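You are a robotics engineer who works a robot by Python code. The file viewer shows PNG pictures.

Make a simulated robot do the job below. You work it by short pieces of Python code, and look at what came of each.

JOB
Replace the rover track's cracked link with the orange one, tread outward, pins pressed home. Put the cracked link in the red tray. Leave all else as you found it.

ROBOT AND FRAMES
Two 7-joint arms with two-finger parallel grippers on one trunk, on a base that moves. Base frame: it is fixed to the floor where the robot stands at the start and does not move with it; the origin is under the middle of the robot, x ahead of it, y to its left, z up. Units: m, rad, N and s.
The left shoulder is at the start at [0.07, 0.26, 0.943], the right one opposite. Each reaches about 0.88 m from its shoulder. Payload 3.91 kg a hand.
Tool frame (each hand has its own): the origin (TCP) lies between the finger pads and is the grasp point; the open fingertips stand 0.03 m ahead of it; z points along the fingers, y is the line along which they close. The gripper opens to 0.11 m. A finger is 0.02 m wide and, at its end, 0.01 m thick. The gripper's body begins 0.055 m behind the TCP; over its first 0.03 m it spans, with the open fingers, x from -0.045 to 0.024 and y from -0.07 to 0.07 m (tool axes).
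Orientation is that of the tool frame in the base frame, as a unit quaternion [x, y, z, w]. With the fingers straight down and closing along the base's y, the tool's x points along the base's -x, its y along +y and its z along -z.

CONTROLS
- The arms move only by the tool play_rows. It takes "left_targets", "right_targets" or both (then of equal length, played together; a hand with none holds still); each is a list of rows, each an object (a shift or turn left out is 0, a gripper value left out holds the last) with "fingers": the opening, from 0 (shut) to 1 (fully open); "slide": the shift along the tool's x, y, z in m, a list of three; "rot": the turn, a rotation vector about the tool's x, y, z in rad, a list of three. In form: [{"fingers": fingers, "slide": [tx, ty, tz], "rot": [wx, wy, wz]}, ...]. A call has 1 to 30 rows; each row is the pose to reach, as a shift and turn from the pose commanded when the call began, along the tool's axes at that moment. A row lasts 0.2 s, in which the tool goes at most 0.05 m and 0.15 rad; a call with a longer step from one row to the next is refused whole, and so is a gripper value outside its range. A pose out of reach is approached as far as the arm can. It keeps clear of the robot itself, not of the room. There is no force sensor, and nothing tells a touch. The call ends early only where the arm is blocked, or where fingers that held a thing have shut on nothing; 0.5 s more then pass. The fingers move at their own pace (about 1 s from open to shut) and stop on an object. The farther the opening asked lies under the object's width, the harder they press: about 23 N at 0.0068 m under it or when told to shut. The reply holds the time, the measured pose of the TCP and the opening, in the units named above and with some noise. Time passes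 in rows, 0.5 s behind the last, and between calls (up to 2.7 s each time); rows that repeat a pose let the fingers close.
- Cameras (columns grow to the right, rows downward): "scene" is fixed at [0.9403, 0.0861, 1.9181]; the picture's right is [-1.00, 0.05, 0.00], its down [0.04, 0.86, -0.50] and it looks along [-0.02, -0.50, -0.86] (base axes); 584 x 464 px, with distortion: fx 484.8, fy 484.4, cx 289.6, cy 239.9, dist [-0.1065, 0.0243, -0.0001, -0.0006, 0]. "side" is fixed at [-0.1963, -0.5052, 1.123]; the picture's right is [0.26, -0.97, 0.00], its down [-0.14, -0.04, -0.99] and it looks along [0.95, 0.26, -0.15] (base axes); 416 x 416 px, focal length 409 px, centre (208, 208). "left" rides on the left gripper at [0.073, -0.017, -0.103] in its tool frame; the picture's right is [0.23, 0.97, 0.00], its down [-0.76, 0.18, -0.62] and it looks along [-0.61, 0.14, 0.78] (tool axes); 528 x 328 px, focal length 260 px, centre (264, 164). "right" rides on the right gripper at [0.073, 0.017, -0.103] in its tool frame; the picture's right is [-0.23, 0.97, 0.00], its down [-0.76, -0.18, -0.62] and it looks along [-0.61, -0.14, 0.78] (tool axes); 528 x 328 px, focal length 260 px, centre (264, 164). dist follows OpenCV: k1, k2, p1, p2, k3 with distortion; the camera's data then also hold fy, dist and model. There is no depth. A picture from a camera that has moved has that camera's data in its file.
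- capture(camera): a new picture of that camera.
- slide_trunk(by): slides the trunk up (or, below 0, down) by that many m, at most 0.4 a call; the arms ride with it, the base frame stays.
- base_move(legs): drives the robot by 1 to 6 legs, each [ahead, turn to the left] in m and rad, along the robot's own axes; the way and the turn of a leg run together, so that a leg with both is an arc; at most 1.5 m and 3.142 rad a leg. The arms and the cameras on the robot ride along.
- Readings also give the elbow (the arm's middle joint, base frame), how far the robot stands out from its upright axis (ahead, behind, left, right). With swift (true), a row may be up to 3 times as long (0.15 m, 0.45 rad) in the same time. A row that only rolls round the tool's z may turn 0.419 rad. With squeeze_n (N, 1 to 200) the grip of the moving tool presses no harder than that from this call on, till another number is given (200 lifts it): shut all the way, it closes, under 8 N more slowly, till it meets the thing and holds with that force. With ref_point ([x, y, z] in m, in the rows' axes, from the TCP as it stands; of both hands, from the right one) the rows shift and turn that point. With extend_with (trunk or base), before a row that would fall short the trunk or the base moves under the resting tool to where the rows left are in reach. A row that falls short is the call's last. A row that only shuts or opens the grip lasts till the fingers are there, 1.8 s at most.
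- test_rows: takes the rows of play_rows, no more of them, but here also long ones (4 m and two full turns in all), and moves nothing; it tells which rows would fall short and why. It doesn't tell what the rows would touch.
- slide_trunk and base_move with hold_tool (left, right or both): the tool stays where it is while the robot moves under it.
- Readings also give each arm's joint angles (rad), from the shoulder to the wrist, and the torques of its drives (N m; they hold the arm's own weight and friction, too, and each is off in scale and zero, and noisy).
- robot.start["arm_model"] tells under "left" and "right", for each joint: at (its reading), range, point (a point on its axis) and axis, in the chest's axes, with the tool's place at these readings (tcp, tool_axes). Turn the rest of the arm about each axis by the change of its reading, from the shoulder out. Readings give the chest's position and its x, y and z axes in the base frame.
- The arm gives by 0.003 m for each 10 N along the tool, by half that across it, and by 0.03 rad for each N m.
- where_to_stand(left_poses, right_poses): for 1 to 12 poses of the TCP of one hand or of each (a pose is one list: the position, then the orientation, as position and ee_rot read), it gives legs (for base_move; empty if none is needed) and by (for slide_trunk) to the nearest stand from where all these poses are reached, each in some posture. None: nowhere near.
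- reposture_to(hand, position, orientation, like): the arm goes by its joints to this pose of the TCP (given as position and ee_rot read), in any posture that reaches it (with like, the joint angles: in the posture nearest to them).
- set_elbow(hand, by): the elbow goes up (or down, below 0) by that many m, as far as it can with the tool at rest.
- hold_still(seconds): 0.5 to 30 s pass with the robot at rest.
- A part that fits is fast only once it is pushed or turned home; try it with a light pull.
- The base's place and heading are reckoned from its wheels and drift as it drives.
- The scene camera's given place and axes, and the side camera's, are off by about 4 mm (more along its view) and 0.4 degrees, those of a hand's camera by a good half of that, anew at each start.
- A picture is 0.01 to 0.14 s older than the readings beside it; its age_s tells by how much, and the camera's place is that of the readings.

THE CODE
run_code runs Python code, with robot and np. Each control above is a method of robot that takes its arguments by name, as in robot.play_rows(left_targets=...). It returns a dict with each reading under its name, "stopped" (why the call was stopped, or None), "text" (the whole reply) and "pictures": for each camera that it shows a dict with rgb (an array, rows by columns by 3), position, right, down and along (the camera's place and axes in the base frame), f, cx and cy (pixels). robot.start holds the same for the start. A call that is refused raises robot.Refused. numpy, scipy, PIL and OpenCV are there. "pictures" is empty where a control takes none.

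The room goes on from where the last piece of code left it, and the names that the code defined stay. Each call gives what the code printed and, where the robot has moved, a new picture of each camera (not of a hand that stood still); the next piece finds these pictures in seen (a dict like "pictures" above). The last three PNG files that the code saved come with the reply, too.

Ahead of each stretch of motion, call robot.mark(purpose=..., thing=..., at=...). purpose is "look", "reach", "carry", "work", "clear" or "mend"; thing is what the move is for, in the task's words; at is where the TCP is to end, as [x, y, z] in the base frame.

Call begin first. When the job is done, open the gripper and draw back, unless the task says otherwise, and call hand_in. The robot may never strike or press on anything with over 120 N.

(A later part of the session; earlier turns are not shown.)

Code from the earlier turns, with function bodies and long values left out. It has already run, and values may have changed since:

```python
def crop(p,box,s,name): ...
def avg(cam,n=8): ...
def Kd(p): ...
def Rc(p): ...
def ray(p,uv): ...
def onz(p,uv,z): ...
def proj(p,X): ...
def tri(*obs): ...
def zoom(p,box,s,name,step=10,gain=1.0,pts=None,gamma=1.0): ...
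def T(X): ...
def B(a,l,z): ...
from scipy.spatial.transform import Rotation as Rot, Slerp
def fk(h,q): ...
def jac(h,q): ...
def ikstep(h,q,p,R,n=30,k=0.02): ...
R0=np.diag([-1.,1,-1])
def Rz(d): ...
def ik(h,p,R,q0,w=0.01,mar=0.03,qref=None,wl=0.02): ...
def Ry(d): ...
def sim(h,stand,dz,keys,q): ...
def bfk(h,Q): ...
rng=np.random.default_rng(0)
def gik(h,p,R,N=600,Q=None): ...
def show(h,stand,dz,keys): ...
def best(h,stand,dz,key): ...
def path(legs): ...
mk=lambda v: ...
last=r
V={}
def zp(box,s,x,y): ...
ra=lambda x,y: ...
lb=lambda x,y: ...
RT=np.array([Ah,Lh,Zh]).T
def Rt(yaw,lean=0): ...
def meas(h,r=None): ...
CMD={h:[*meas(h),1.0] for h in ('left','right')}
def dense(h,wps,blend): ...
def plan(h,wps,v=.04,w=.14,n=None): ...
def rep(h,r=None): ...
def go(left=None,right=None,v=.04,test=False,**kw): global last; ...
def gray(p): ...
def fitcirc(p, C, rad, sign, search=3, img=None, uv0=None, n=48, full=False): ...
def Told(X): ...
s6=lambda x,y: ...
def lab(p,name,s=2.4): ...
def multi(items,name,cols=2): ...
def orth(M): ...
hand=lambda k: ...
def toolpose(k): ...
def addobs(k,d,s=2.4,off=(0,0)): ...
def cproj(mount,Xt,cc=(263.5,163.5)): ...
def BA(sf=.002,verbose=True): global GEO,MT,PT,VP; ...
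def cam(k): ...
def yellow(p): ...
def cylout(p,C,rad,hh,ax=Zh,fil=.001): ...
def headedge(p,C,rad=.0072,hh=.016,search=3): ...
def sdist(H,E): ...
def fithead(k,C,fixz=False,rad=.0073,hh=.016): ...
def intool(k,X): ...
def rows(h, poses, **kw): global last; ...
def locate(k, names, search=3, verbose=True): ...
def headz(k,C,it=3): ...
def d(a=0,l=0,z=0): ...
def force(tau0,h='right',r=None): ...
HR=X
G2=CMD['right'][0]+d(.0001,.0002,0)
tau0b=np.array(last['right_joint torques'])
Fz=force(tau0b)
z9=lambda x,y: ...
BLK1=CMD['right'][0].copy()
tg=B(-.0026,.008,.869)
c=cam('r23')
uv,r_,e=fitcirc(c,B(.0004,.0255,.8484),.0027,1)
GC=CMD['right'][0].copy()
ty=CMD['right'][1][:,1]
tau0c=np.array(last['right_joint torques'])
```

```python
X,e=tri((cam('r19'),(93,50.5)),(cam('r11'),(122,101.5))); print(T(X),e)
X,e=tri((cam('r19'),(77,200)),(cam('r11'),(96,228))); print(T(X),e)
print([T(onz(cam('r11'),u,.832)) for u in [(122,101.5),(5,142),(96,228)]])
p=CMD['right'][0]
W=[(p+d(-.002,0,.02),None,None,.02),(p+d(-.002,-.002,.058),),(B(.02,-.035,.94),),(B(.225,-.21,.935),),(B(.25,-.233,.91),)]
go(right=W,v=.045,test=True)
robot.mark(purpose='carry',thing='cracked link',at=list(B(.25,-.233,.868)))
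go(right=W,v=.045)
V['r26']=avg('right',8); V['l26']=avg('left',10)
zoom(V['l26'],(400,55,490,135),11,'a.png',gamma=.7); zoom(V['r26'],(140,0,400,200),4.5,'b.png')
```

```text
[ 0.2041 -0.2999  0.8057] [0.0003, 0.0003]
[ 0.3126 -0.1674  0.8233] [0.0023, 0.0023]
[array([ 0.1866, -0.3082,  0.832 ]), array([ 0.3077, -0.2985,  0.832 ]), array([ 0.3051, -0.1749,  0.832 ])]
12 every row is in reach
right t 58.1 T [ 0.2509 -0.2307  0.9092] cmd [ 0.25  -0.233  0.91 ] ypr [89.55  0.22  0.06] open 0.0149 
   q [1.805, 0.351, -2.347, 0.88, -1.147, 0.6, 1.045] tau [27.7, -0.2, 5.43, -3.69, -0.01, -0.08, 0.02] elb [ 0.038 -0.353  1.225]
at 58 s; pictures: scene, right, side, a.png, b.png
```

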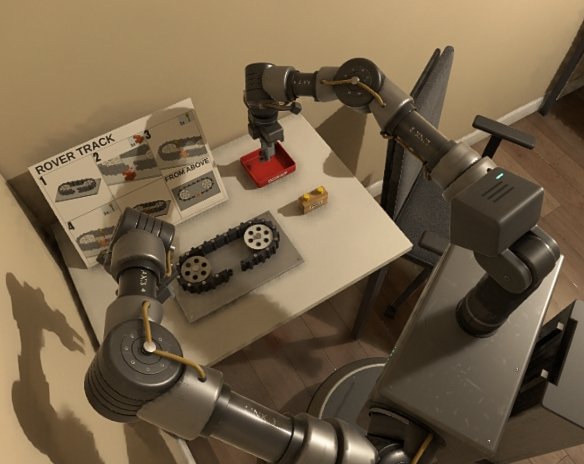

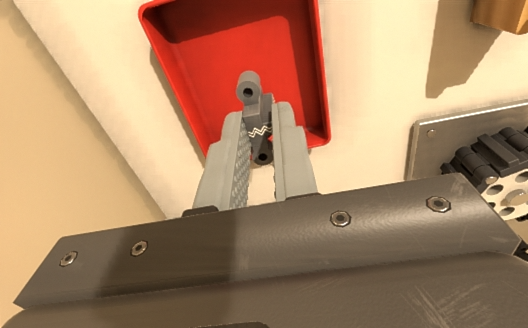

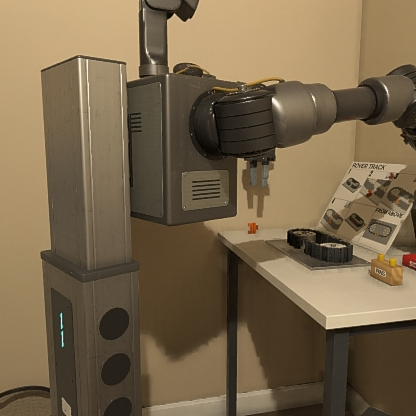

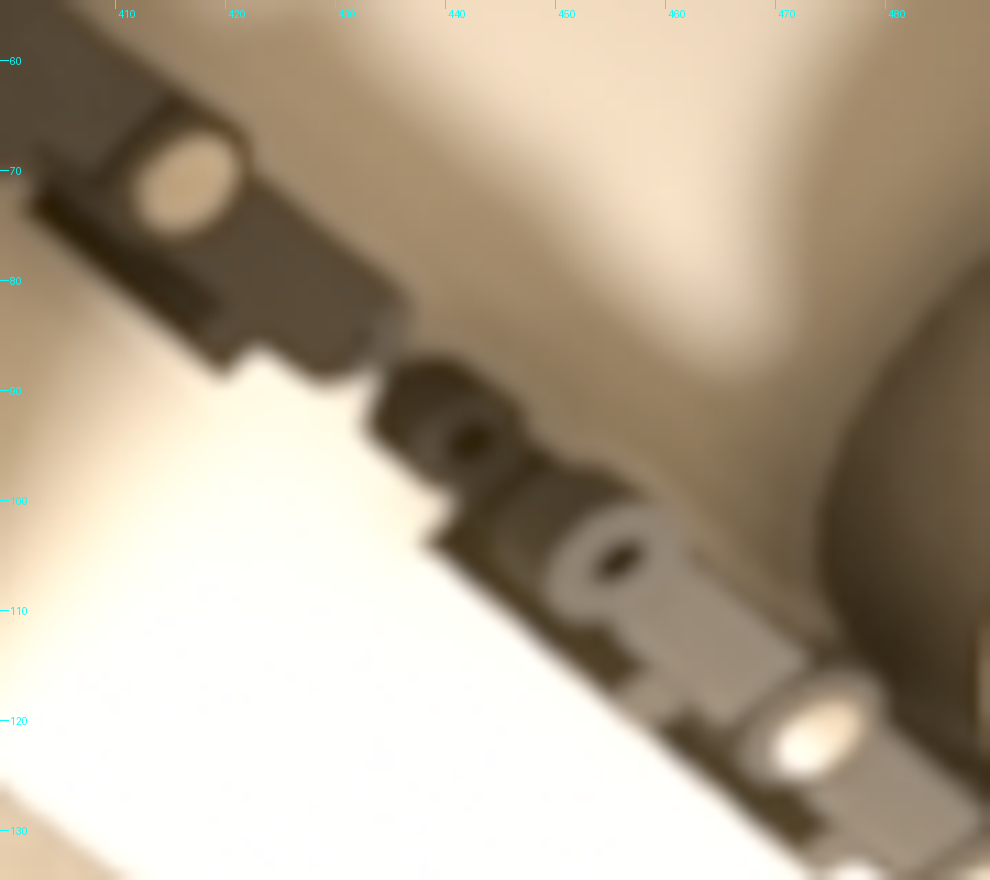

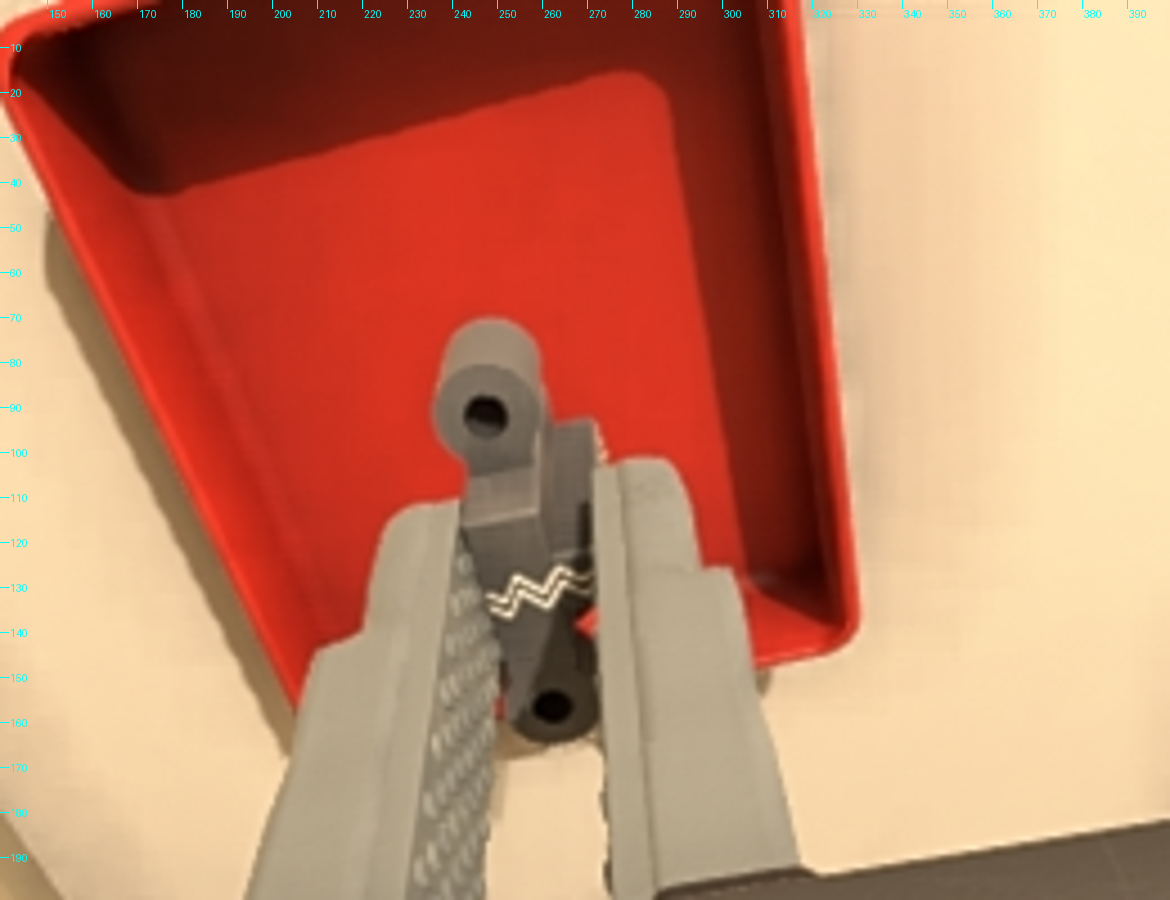

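```python
p=CMD['right'][0].copy(); tau0d=np.array(last['right_joint torques'])
rows('right',[(np.r_[p[:2],z],None,None) for z in (.902,.888,.876,.869,.8662)]); print(force(tau0d))
V['r27']=avg('right',6); zoom(V['r27'],(190,30,330,180),6,'b.png')
```

```text
right t 59.6 T [ 0.2512 -0.2322  0.8667] cmd [ 0.25   -0.233   0.8662] ypr [89.55  0.22  0.06] open 0.0149 
   q [1.695, 0.356, -2.251, 0.805, -1.166, 0.515, 0.99] tau [27.36, -0.2, 5.11, -3.45, 0.07, 0.03, -0.07] elb [ 0.042 -0.345  1.19 ]
[-0.1  0.1 -1.3]
at 60 s; pictures: scene, right, side, b.png
```

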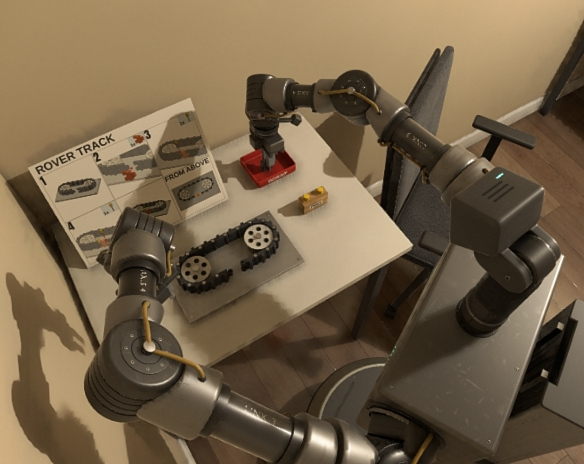

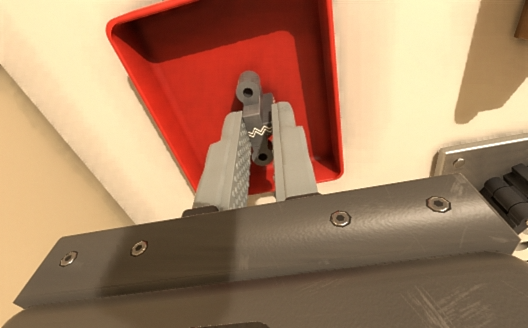

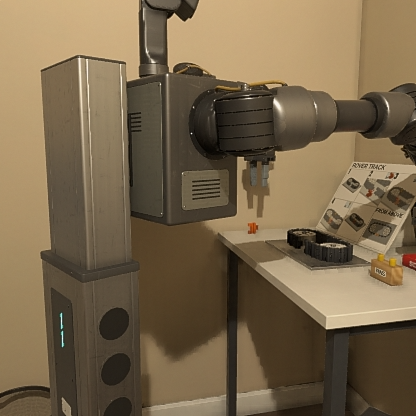

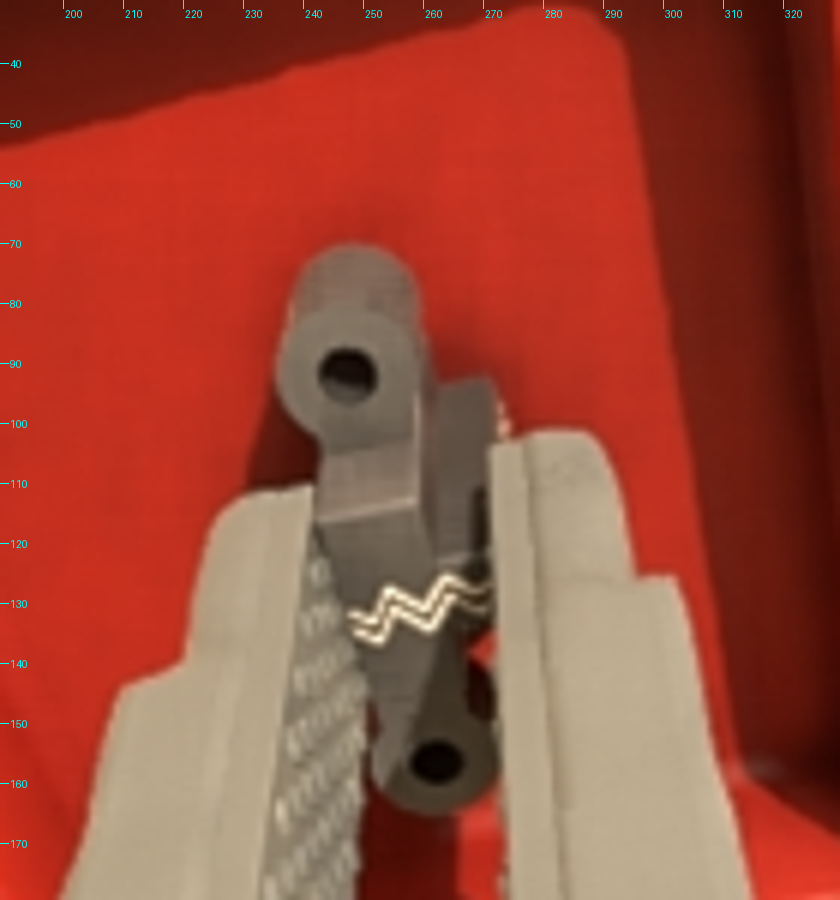

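```python
p=CMD['right'][0].copy(); hv=BLK1+d(z=.03)
robot.mark(purpose='clear',thing='cracked link',at=list(hv))
rows('right',[(None,None,.28)])
go(right=[(p+d(z=.03),None,None,.02),(p+d(-.03,-.003,.05),),(hv+d(.025,0,.008),),(hv,)],v=.04)
V['r28']=avg('right',8)
def tochest(p,R,r=None):
    r=r or last; Cx=orth(np.array(r['chest axes']).T); return Cx.T@(p-np.array(r['chest position'])),Cx.T@R,Cx
for z in (.93,.864):
    p1,R1,Cx=tochest(B(-.045,.325,z),Rt(202))
    Q,m,P=gik('left',p1,R1,Q=np.array([1.9,.3,-2.3,1.2,-1,.4,-.7])+rng.normal(0,.3,(200,7)))
    P=T((P@Cx.T+np.array(last['chest position'])).reshape(-1,3)).reshape(-1,7,3); o=np.argsort(Q[:,2])
    for i in o[::len(o)//7]: print(z,np.round(Q[i],2),round(m[i],2),np.round(P[i,3],3),np.round(P[i,4],3))
print(T(onz(cam('l1'),(78.5,21.5),.8035)), T(onz(cam('l0'),lb(1222,409),.8035)))
```

```text
right t 60.3 T [ 0.2517 -0.2321  0.8672] cmd [ 0.25   -0.233   0.8662] ypr [89.55  0.22  0.06] open 0.0313 
   q [1.695, 0.354, -2.253, 0.801, -1.168, 0.518, 0.988] tau [27.07, -0.52, 4.93, -3.66, 0.07, 0.07, -0.06] elb [ 0.042 -0.345  1.19 ]
right t 62.4 T [ 0.0801 -0.25    0.9079] cmd [ 0.0781 -0.2504  0.9085] ypr [89.55  0.    0.  ] open 0.0313 
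   q [1.897, 0.677, -2.07, 1.862, -1.222, 0.157, 1.625] tau [20.62, -1.81, 8.4, -1.25, 0.09, 0.07, -0.07] elb [ 0.033 -0.471  1.252]
0.93 [ 1.97  0.22 -2.56  1.18 -0.83  0.68 -0.63] 0.0 [-0.28   0.27   1.283] [-0.07   0.284  1.181]
0.93 [ 1.94  0.25 -2.47  1.15 -0.94  0.64 -0.71] 0.1 [-0.282  0.276  1.274] [-0.066  0.284  1.182]
0.93 [ 1.92  0.26 -2.41  1.13 -1.    0.61 -0.75] 0.15 [-0.282  0.28   1.268] [-0.064  0.285  1.183]
0.93 [ 1.9   0.27 -2.35  1.11 -1.07  0.58 -0.79] 0.21 [-0.283  0.283  1.262] [-0.061  0.286  1.185]
0.93 [ 1.88  0.28 -2.29  1.08 -1.13  0.54 -0.84] 0.28 [-0.283  0.286  1.254] [-0.059  0.287  1.186]
0.93 [ 1.85  0.29 -2.2   1.05 -1.21  0.5  -0.89] 0.26 [-0.283  0.29   1.245] [-0.056  0.29   1.188]
0.93 [ 1.81  0.31 -2.1   1.01 -1.3   0.43 -0.95] 0.17 [-0.283  0.293  1.234] [-0.053  0.294  1.19 ]
0.864 [ 1.84  0.22 -2.57  1.14 -0.77  0.6  -0.62] 0.0 [-0.269  0.275  1.238] [-0.069  0.288  1.118]
0.864 [ 1.82  0.24 -2.48  1.12 -0.86  0.57 -0.68] 0.08 [-0.271  0.28   1.231] [-0.065  0.289  1.119]
0.864 [ 1.79  0.26 -2.4   1.09 -0.95  0.53 -0.75] 0.17 [-0.273  0.284  1.222] [-0.062  0.29   1.121]
0.864 [ 1.78  0.27 -2.35  1.07 -1.    0.5  -0.78] 0.22 [-0.274  0.287  1.217] [-0.06   0.291  1.122]
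0.864 [ 1.76  0.28 -2.29  1.05 -1.05  0.48 -0.82] 0.27 [-0.275  0.289  1.211] [-0.058  0.292  1.123]
0.864 [ 1.73  0.29 -2.22  1.03 -1.11  0.44 -0.87] 0.34 [-0.276  0.292  1.204] [-0.055  0.294  1.124]
0.864 [ 1.7   0.3  -2.12  0.99 -1.2   0.38 -0.93] 0.27 [-0.277  0.294  1.194] [-0.052  0.297  1.126]
0.864 [ 1.64  0.32 -1.96  0.93 -1.31  0.27 -1.02] 0.15 [-0.277  0.297  1.177] [-0.048  0.305  1.129]
[-0.1642  0.3858  0.8035] [-0.1675  0.383   0.8035]
at 62 s; pictures: scene, right, side
```

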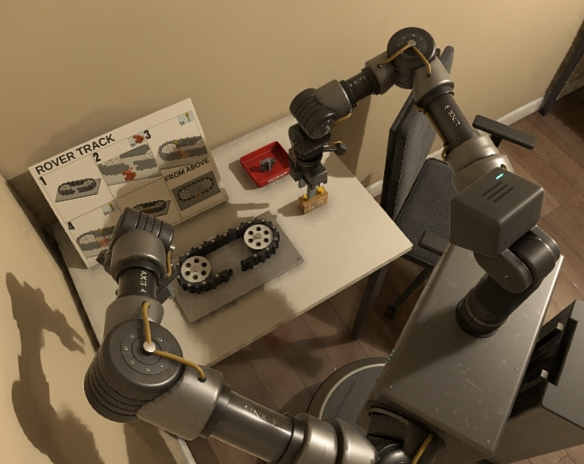

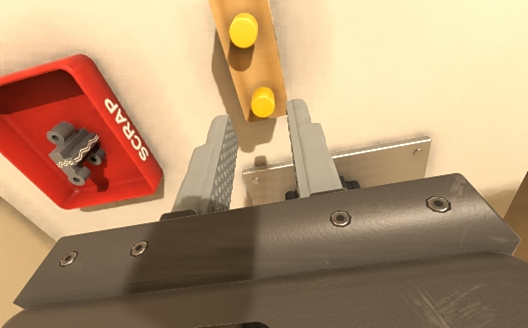

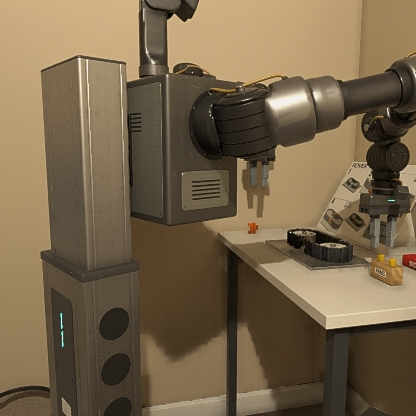

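```python
CMD['left']=[VP['l10'][0].copy(),VP['l10'][1].copy(),.42]
robot.mark(purpose='reach',thing='orange link',at=list(B(-.043,.328,.863)))
go(left=[(B(-.045,.32,.915),Rt(202),.33)],v=.03); print(last['stands out'])
V['l29']=avg('left',10)
zoom(V['l29'],(190,30,310,140),9,'a.png',gamma=.7)
```

```text
left t 64.2 T [-0.0457  0.3203  0.9149] cmd [-0.045  0.32   0.915] ypr [-158.2    -0.22    0.08] open 0.0369 
   q [1.829, 0.29, -2.22, 1.072, -1.171, 0.487, -0.859] tau [36.76, -0.83, 3.64, -4.1, 0.13, -0.12, 0.12] elb [-0.28   0.29   1.236]
[0.758, 0.284, 0.429, 0.555]
at 64 s; pictures: scene, left, side, a.png
```

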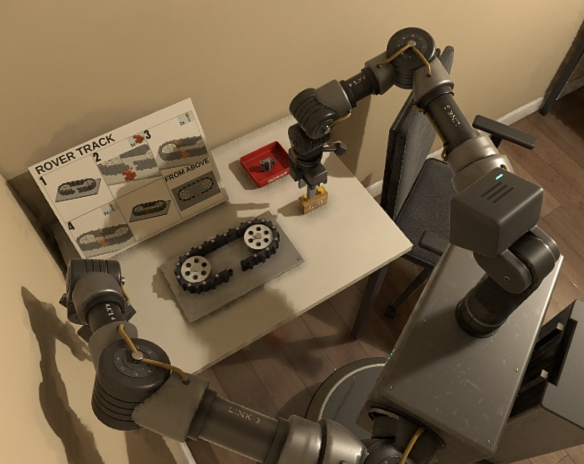

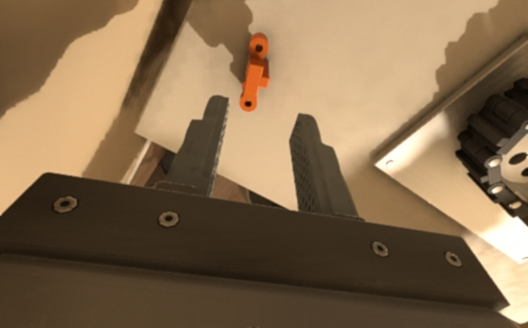

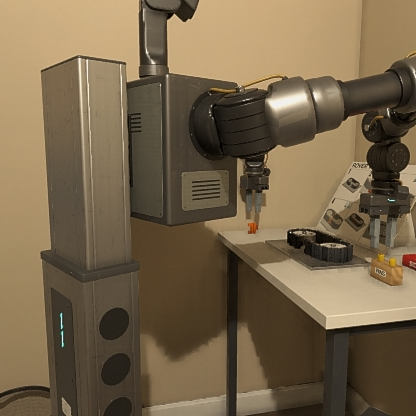

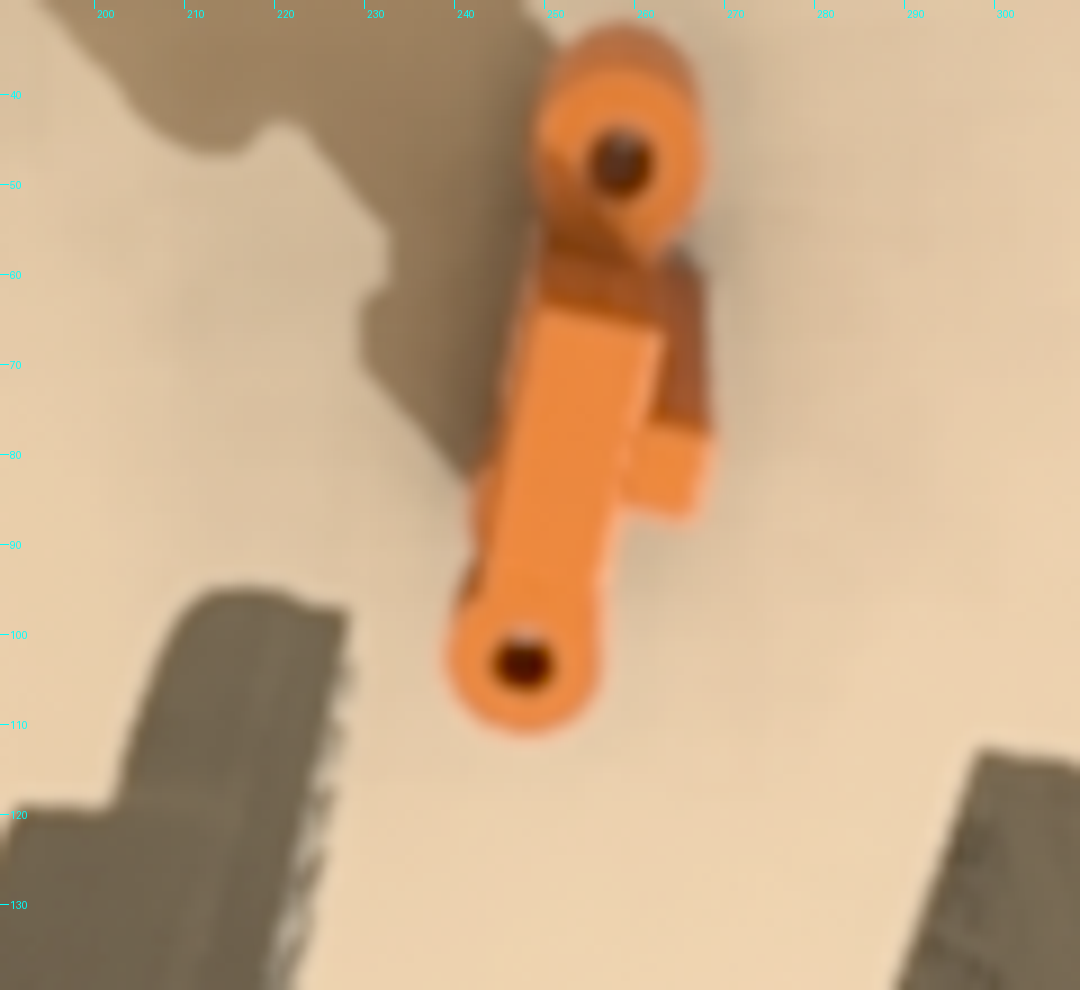

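```python
def red(p): return p['rgb'][...,0].astype(float)
def toolcam(k):
    t,M,f=MT[hand(k)]; Fl=np.diag([1,-1,-1.]); A=M@Fl
    return dict(rgb=V[k]['rgb'],position=Fl@t,right=A[0],down=A[1],along=A[2],f=f,cx=263.5,cy=163.5)
FL=np.array([1,-1,-1])
c=toolcam('r27')
uv,r_,e=fitcirc(c,[0,0,-.0204],.0027,1,uv0=(262.3,156.3)); print('cracked fork hole',onz(c,uv,-.0204)*FL,r_)
for dd in (.010,.011,.012,.013):
    uv,r_,e=fitcirc(c,[0,0,-.0204-dd],.0027,1,uv0=(247.4,91.7)); print(dd,onz(c,uv,-.0204-dd)*FL,r_)
c=cam('l29')
print(T(onz(c,(135.5,131.5),.8035)),T(onz(c,(374.5,164.5),.8086)),T(onz(cam('r1'),zp((0,0),2.4,1025,371),.8086)))
for zt_ in (.8415,.8435,.8455):
    u1,r1,e1=fitcirc(c,[0,0,zt_],.0026,1,uv0=(247.8,103),img=red(c),search=1.5); u2,r2_,e2=fitcirc(c,[0,0,zt_-.0115],.0026,1,uv0=(258.4,47.4),img=red(c),search=1.5)
    F1=onz(c,u1,zt_);S1=onz(c,u2,zt_-.0115); dv=T(S1)-T(F1); print(zt_,T(F1),T(S1),np.linalg.norm(dv[:2]),np.degrees(np.arctan2(dv[1],dv[0])),r1,r2_)
z9=lambda x,y:zp((190,30),9,x,y)
for n,xy in dict(inner_r=(540,305),outer_r=(666,330),rib_r=(714,435),rib_l=(693,523),inner_l=(483,580),outer_l=(606,590)).items(): print(n,intool('l29',onz(c,z9(*xy),.8435)))
```

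```text
cracked fork hole [-0.0178 -0.0031  0.0204] 0.0026574852031529908
0.01 [ 0.0188 -0.0026  0.0304] 0.002662586063888528
0.011 [ 0.0184 -0.0028  0.0314] 0.0026829745703669168
0.012 [ 0.018  -0.0029  0.0324] 0.0027030822822489914
0.013 [ 0.0176 -0.0031  0.0334] 0.0027226616806311113
[-0.1609  0.3835  0.8035] [-0.0557  0.1697  0.8086] [-0.057   0.1713  0.8086]
0.8415 [-0.0591  0.3205  0.8415] [-0.0257  0.334   0.83  ] 0.03604368005065109 22.02439232505649 0.0022239610335459607 0.00243681601355967
0.8435 [-0.0582  0.321   0.8435] [-0.0252  0.3343  0.832 ] 0.03559794826845071 22.010829235451403 0.0022007348221432673 0.002413923872856929
0.8455 [-0.0574  0.3214  0.8455] [-0.0248  0.3346  0.834 ] 0.035150495052788014 22.007384611315665 0.0021743831325455915 0.002386255484546156
inner_r [ 0.0161 -0.011   0.0712]
outer_r [ 0.0165 -0.0018  0.0712]
rib_r [0.0098 0.0035 0.0713]
rib_l [0.0028 0.0036 0.0713]
inner_l [-0.0054 -0.0112  0.0713]
outer_l [-0.004  -0.0018  0.0713]
at 64 s; pictures: none, as the robot has not moved
```

```python
p0,R_=toolpose('l29'); tg=CMD['left'][0]+(B(-.0414,.3245,.862)-p0); print(T(p0),T(tg))
robot.mark(purpose='reach',thing='orange link',at=list(tg))
go(left=[(tg+d(z=.022),Rt(202.1),.28,.016),(tg,None,None,.012)]); tauL=np.array(last['left_joint torques'])
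V['l30']=avg('left',10)
def linkfit(k,uvF,uvS,z0=.02):
    c=toolcam(k)
    uF=fitcirc(c,[0,0,-z0],.0024,1,uv0=uvF,img=red(c),search=2.5)[0]; uS=fitcirc(c,[0,0,-z0-.012],.0025,1,uv0=uvS,img=red(c),search=2.5)[0]
    for z in (z0-.002,z0,z0+.002):
        a=onz(c,uF,-z)*FL;b=onz(c,uS,-z-.012)*FL; print(a,b,'pitch %.4f'%np.linalg.norm((a-b)[:2]))
    return uF,uS
u=cproj(MT['left'],np.array([[-.0175,-.003,.0195],[.0185,-.003,.0315]])); uF,uS=linkfit('l30',*u)
zoom(V['l30'],(200,50,330,190),7,'a.png',gamma=.7,pts=[uF,uS])
```

```text
[-0.0446  0.3191  0.9148] [-0.0418  0.3254  0.8622]
left t 65.6 T [-0.0425  0.324   0.8622] cmd [-0.0418  0.3254  0.8622] ypr [-157.7    -0.22    0.08] open 0.0322 
   q [1.728, 0.272, -2.236, 1.0, -1.108, 0.456, -0.866] tau [38.1, 0.59, 3.69, -3.49, 0.2, -0.15, 0.12] elb [-0.271  0.289  1.204]
[-0.0148 -0.004   0.018 ] [ 0.0199 -0.0038  0.03  ] pitch 0.0347
[-0.0163 -0.0038  0.02  ] [ 0.0191 -0.0036  0.032 ] pitch 0.0354
[-0.0177 -0.0036  0.022 ] [ 0.0183 -0.0034  0.034 ] pitch 0.0360
at 66 s; pictures: scene, left, side, a.png
```

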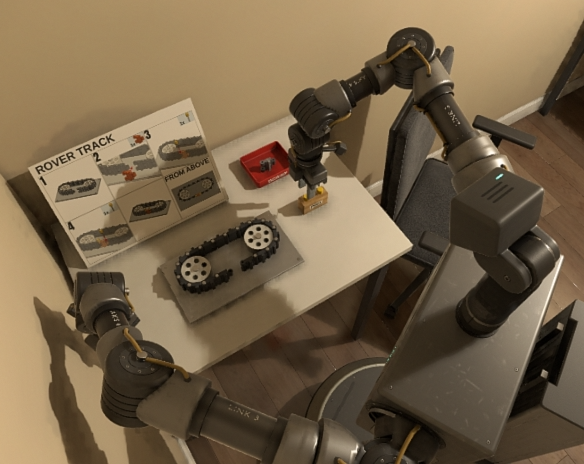

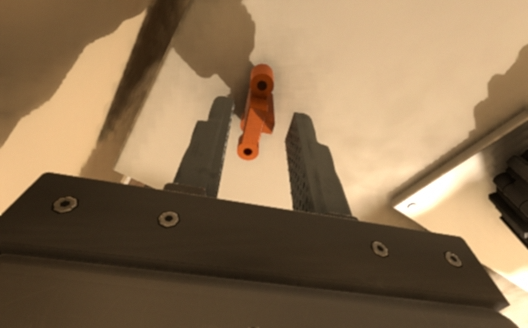

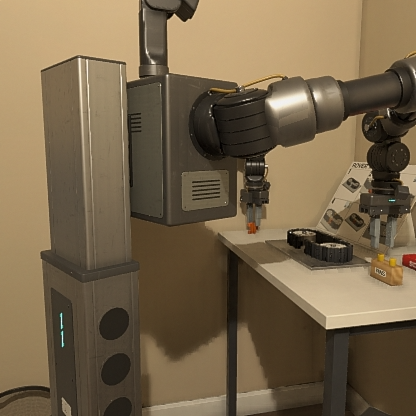

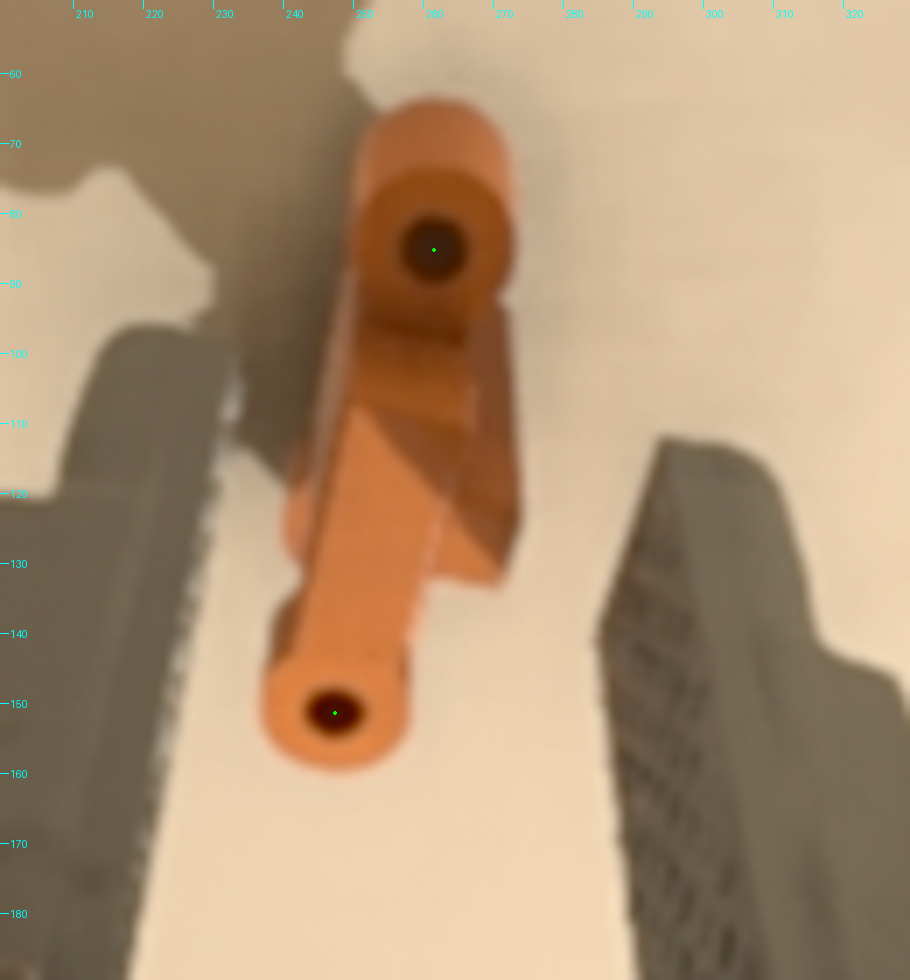

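```python
p,R,_=CMD['left']; tg=p+R@np.array([-.0002,-.0005,.003])
rows('left',[(tg,None,.22),(None,None,0)]); print(force(tauL,'left'))
V['l31']=avg('left',10)
u=cproj(MT['left'],np.array([[-.0175,-.003,.019],[.0185,-.003,.031]])); uF,uS=linkfit('l31',*u,z0=.019)
zoom(V['l31'],(200,50,330,190),7,'a.png',gamma=.7,pts=[uF,uS])
p=CMD['left'][0]
W=[(p+d(0,-.003,.025),None,None,.02),(p+d(0,-.04,.07),Rt(190)),(B(-.04,.06,.935),Rt(100)),(B(-.026,.008,.91),Rt(89.6)),(B(-.024,.008,.876),None,None,.016)]
go(left=W,v=.04,test=True)
```

```text
left t 66.2 T [-0.0436  0.3251  0.8588] cmd [-0.0422  0.3258  0.8592] ypr [-157.7    -0.11    0.04] open 0.0149 
   q [1.724, 0.276, -2.234, 1.002, -1.105, 0.45, -0.866] tau [35.64, 0.76, 3.23, -3.22, -0.01, -0.16, 0.14] elb [-0.272  0.287  1.2  ]
[-0.5  0.2 -2.8]
[-0.0154 -0.0028  0.017 ] [ 0.0196 -0.0033  0.029 ] pitch 0.0351
[-0.0169 -0.0026  0.019 ] [ 0.0188 -0.0031  0.031 ] pitch 0.0358
[-0.0184 -0.0024  0.021 ] [ 0.018 -0.003  0.033] pitch 0.0364
19 every row is in reach
at 66 s; pictures: scene, left, side, a.png
```

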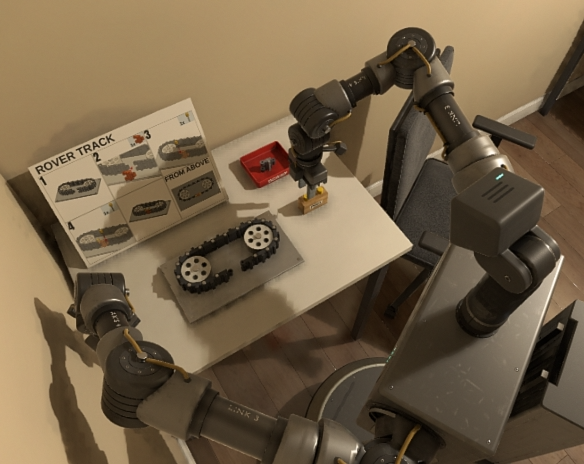

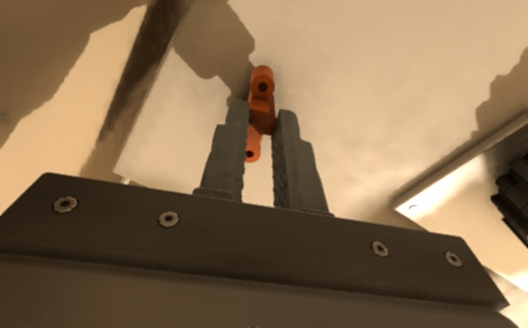

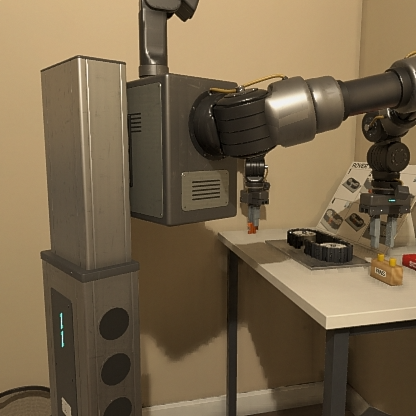

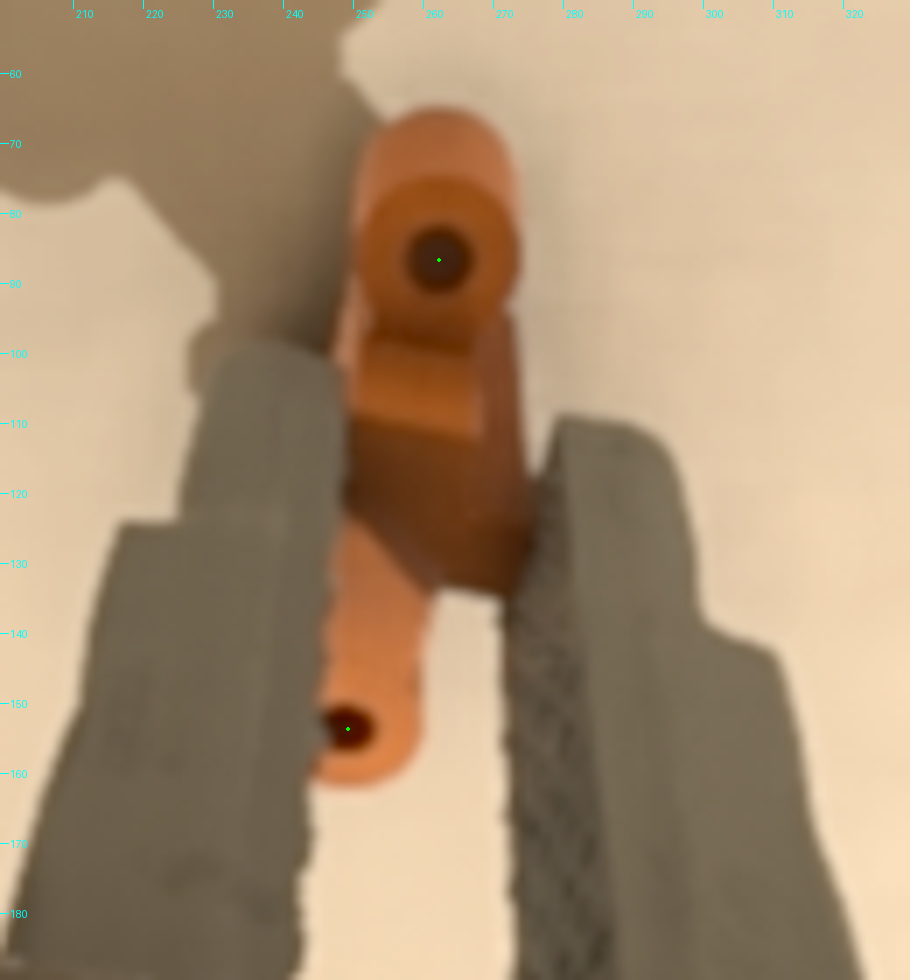

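```python
robot.mark(purpose='carry',thing='orange link',at=list(B(-.0026,.008,.868)))
W[-1]=(B(-.024,.008,.874),None,None,.014)
go(left=W,v=.04); tauL=np.array(last['left_joint torques'])
V['l32']=avg('left',10); c=cam('l32')
print({n:np.round(proj(c,PT[n])[0]) for n in PT})
zoom(V['l32'],(100,0,330,200),5,'a.png',gamma=.7,pts=proj(c,list(PT.values())))
```

```text
left t 70.7 T [-0.0235  0.0082  0.8735] cmd [-0.024  0.008  0.874] ypr [89.66  0.31 -0.28] open 0.0149 
   q [1.848, -0.173, -2.189, 1.375, -0.953, 0.389, -2.026] tau [32.59, 3.99, 4.24, -3.24, 0.23, -0.11, 0.11] elb [-0.205  0.131  1.246]
{'H1': array([ 724., 2721.]), 'H2': array([ 434., 1575.]), 'L1': array([207., 187.]), 'L2': array([202., 221.]), 'L3': array([182., 244.]), 'R1': array([233.,   3.]), 'R2': array([ 251., -119.]), 'R3': array([ 223., -326.]), 'R4': array([  66., -533.]), 'R5': array([ -89., -468.]), 'R6': array([ -76., -230.]), 'R7': array([-22., -65.]), 'R8': array([13., 38.]), 'R9': array([ 37., 110.]), 'WL0': array([110., 189.]), 'WL1': array([139., 182.]), 'WL2': array([168., 198.]), 'WL3': array([168., 218.]), 'WL4': array([142., 223.]), 'WL5': array([114., 210.]), 'WR0': array([  33., -245.]), 'WR1': array([ 100., -287.]), 'WR2': array([ 173., -194.]), 'WR3': array([172., -94.]), 'WR4': array([118., -70.]), 'WR5': array([  54., -131.]), 'HR': array([222.,  84.]), 'L7': array([ 54., 161.])}
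at 71 s; pictures: scene, left, side, a.png
```

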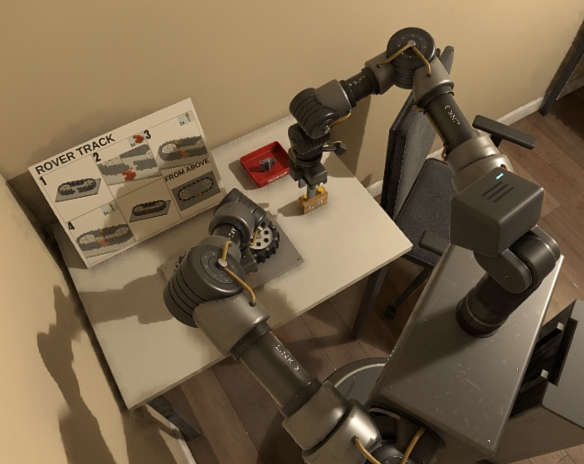

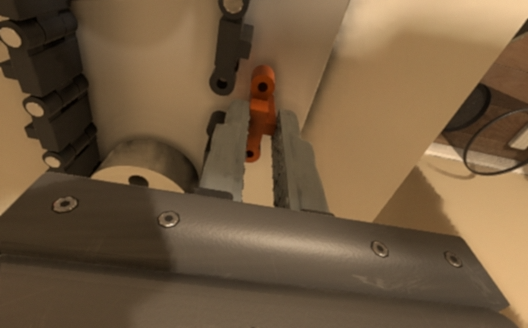

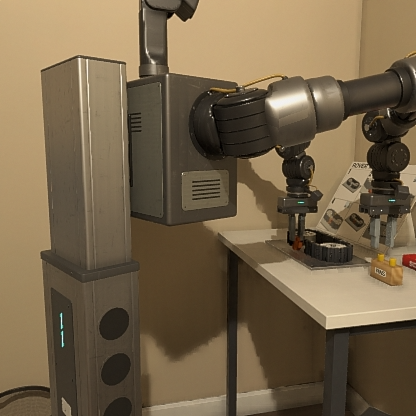

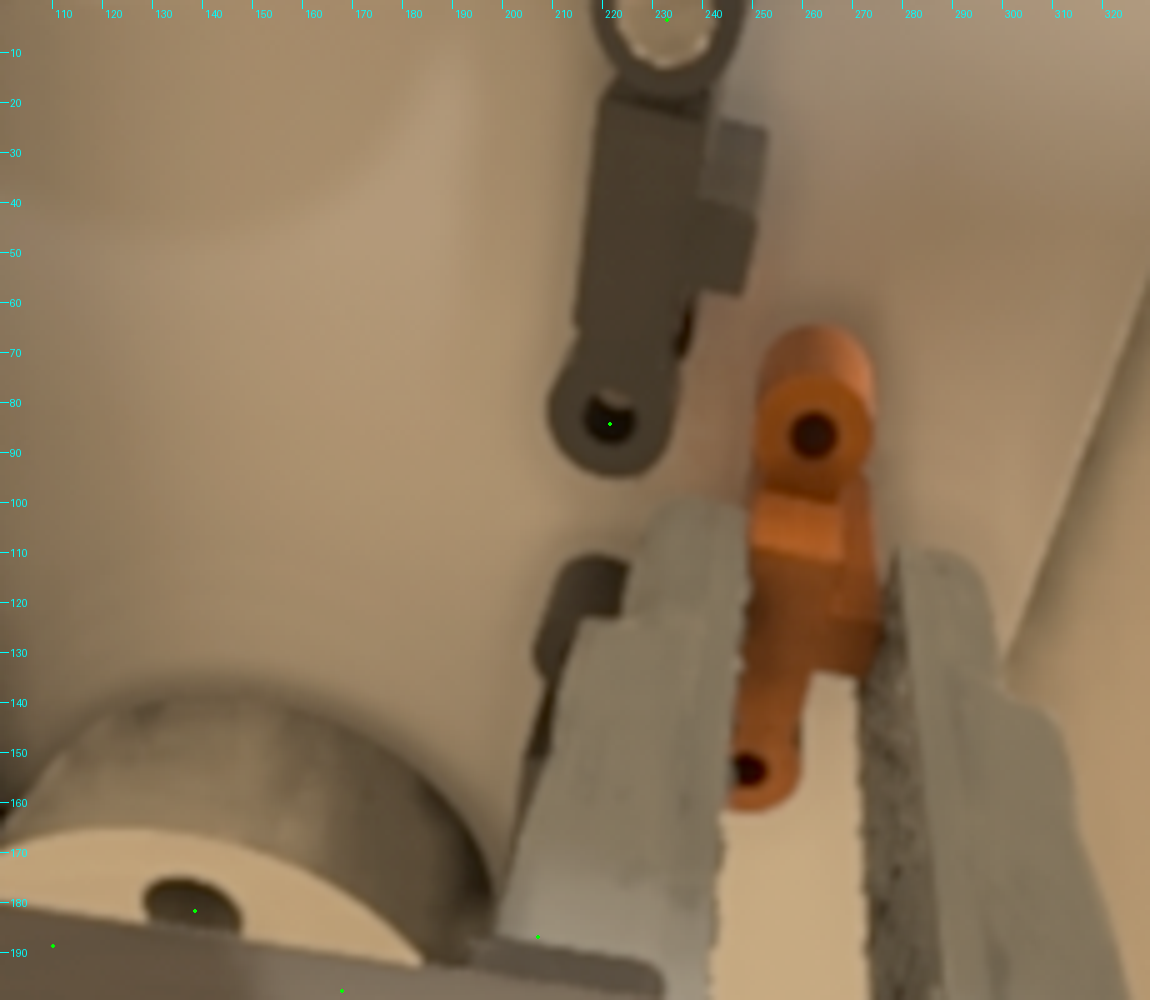

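```python
c=cam('r15'); uv,r_,e=fitcirc(c,PT['L7'],.004,-1); PT['L7']=onz(c,uv,.8495); print(T(PT['L7']))
locate('l32',['R8','R9','L7'])
c=cam('l32'); print('HR',T(onz(c,(221.6,82.9),.8484)),T(HR), 'R1',T(onz(c,(232.8,1.8),.8495)),T(PT['R1']))
SH=np.array([.0186,-.003,.0315]); FH=np.array([-.0173,-.003,.0195])
p,R=VP['l32']; print('single',T(p+R@SH),'fork',T(p+R@FH))
for k in ('l30','l31','l32'): print(k,np.round(Rot.from_matrix(RT.T@toolpose(k)[1]@R0.T).as_euler('ZYX',degrees=True),2))
# left neighbour's knuckle
a=np.linspace(0,2*np.pi,24,endpoint=False); ring=np.c_[np.cos(a),np.sin(a),0*a]
HL=B(.0006,.0253,.8484)
zoom(V['l32'],(190,60,290,170),10,'a.png',gamma=.55,pts=proj(c,np.vstack([HR+.006*ring,HR+.0027*ring,HL-[0,0,.012]+.006*ring,HL-[0,0,.028]+.006*ring,p+R@SH+.006*ring,p+R@FH+.006*ring])))
```

```text
[0.0947 0.0605 0.8495]
l32 tcp [-0.0237  0.0077  0.8735] ypr [89.68  0.18 -0.14] d [-0.0002  0.0007 -0.0009] res 1.0
HR [ 0.0002 -0.011   0.8484] [ 0.0004 -0.0105  0.8483] R1 [-0.0001 -0.0466  0.8495] [-0.     -0.0466  0.8495]
single [-0.0207 -0.011   0.8421] fork [-0.0205  0.0249  0.854 ]
l30 [-157.73   -0.4    -0.04]
l31 [-157.75   -0.15    0.03]
l32 [89.68  0.17 -0.17]
at 71 s; pictures: a.png
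```

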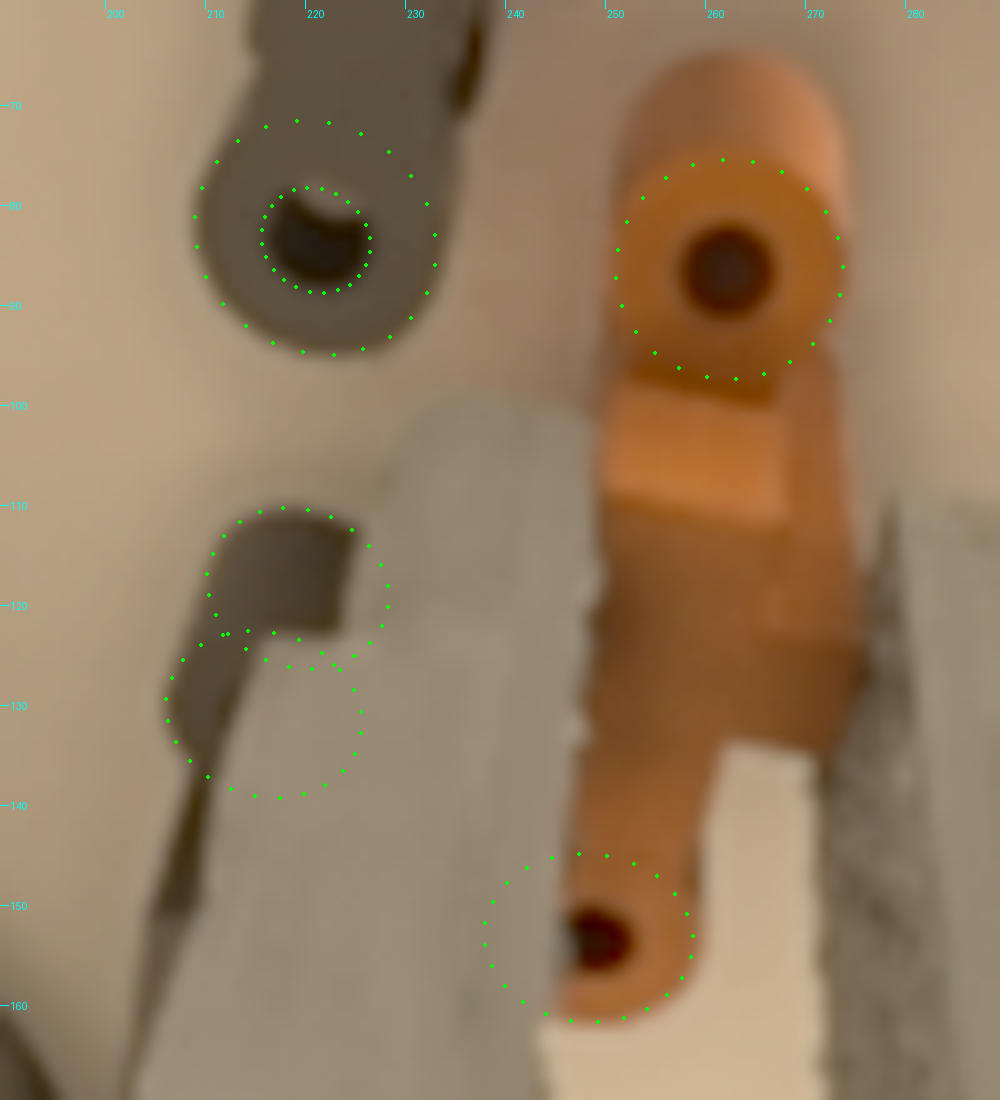

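```python
p,R,_=CMD['left']; R2=R@Ry(-.25)
rows('left',[(p+d(.002,.0002,-.002),R2,None),(p+d(.005,.0003,-.0045),None,None),(p+d(.006,.0003,-.0058),None,None)]); print(force(tauL,'left'))
V['l33']=avg('left',10); locate('l33',['R8','R9','L7']); c=cam('l33'); p,R=VP['l33']; print('single',T(p+R@SH),'fork',T(p+R@FH))
HR=B(.0003,-.0107,.8484); PT['HR']=HR
def overlay(k,name):
    c=cam(k); p,R=VP[k]
    zoom(V[k],(195,60,295,170),10,name,gamma=.55,pts=proj(c,np.vstack([HR+.006*ring,HR+.0027*ring,HL-[0,0,.028]+.006*ring,p+R@SH+.006*ring,p+R@FH+.006*ring])))
overlay('l33','a.png')
```

```text
left t 71.6 T [-0.017   0.0084  0.8677] cmd [-0.018   0.0083  0.8682] ypr [89.66 -0.36  0.03] open 0.0149 
   q [1.808, -0.183, -2.154, 1.316, -1.018, 0.374, -2.079] tau [32.46, 2.76, 4.16, -3.41, 0.21, -0.13, 0.14] elb [-0.203  0.129  1.235]
[ 0.2 -0.  -0.4]
l33 tcp [-0.018   0.0075  0.8682] ypr [89.73 -0.44  0.02] d [-0.0004  0.0019 -0.0014] res 1.1
single [-0.0151 -0.0109  0.8366] fork [-0.0149  0.0249  0.8489]
at 72 s; pictures: scene, left, side, a.png
```

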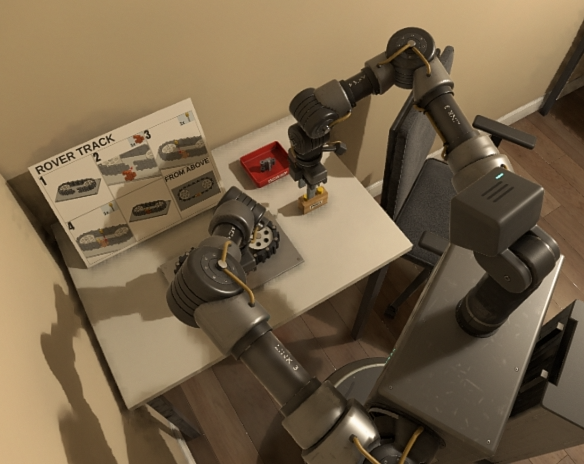

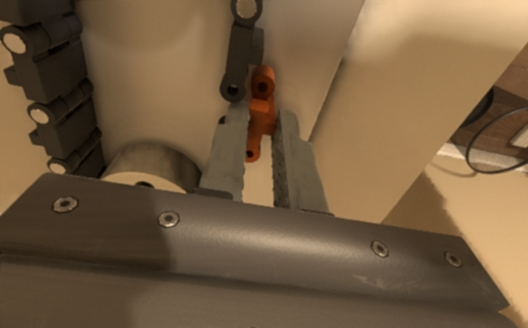

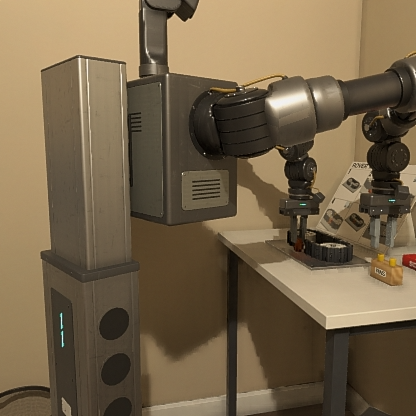

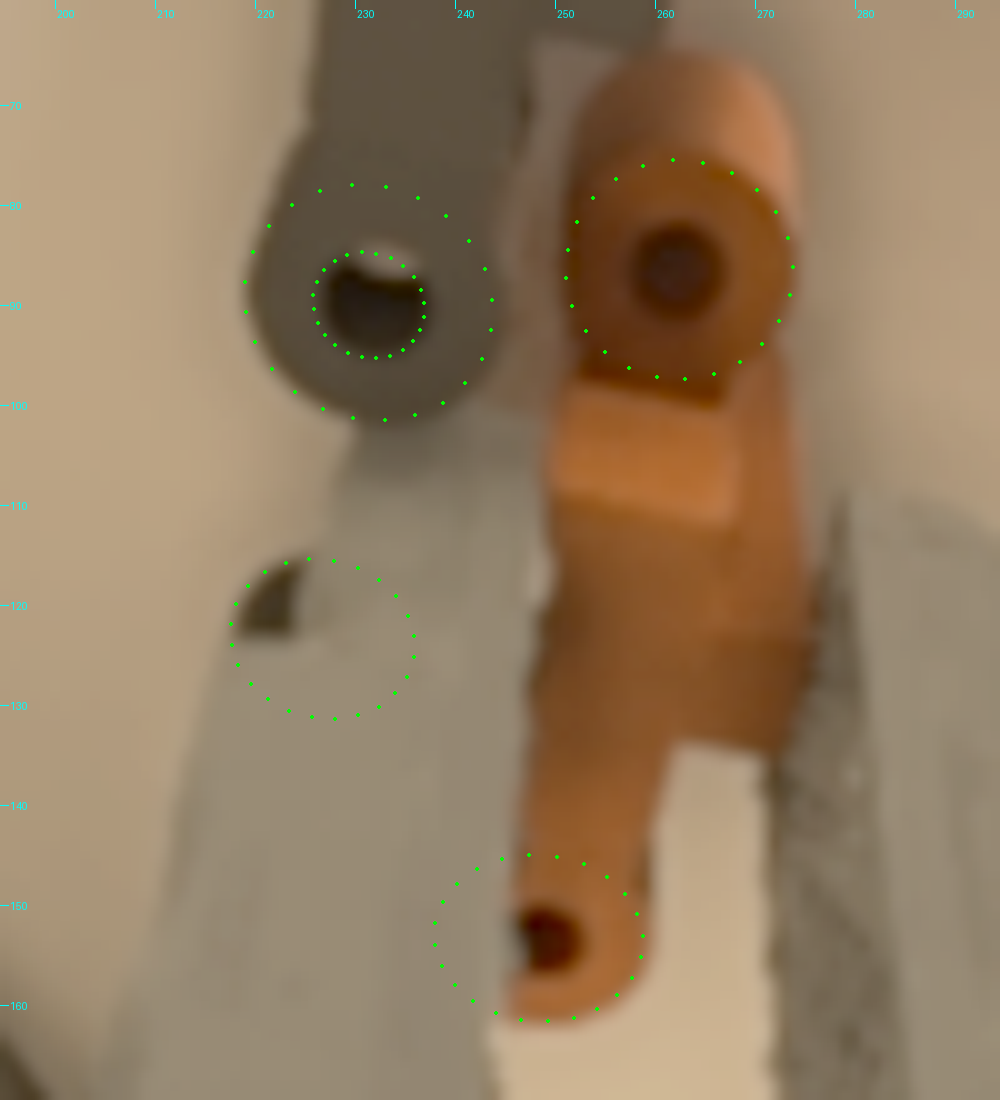

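```python
locate('l33',['R8','R9','L7','R1']); tauL=(tauL+last['left_joint torques'])/2
p,R,_=CMD['left']; ty=-R[:,1]
robot.mark(purpose='work',thing='orange link',at=list(B(-.0026,.008,.868)))
rows('left',[(p+d(s,0,-.0004),None,None) for s in (.0015,.003,.005,.007,.009)]); print(force(tauL,'left'))
V['l34']=avg('left',10); locate('l34',['R8','R9','L7','R1']); p,R=VP['l34']; print('single',T(p+R@SH),'fork',T(p+R@FH))
overlay('l34','a.png')
```

```text
l33 tcp [-0.0177  0.0079  0.868 ] ypr [89.66 -0.43  0.03] d [-0.0002  0.0022 -0.0017] res 0.8
left t 73.0 T [-0.0093  0.0072  0.8685] cmd [-0.009   0.0083  0.8678] ypr [89.66 -0.36  0.03] open 0.0149 
   q [1.803, -0.202, -2.168, 1.264, -1.016, 0.4, -2.103] tau [32.29, 3.23, 3.96, -3.11, 0.16, -0.13, 0.13] elb [-0.199  0.123  1.234]
[-0.2  0.1 -0.9]
l34 tcp [-0.0087  0.0076  0.8679] ypr [89.68 -0.43  0.06] d [-0.0006 -0.     -0.0008] res 0.5
single [-0.0059 -0.0108  0.8362] fork [-0.0057  0.025   0.8485]
at 73 s; pictures: scene, left, side, a.png
```

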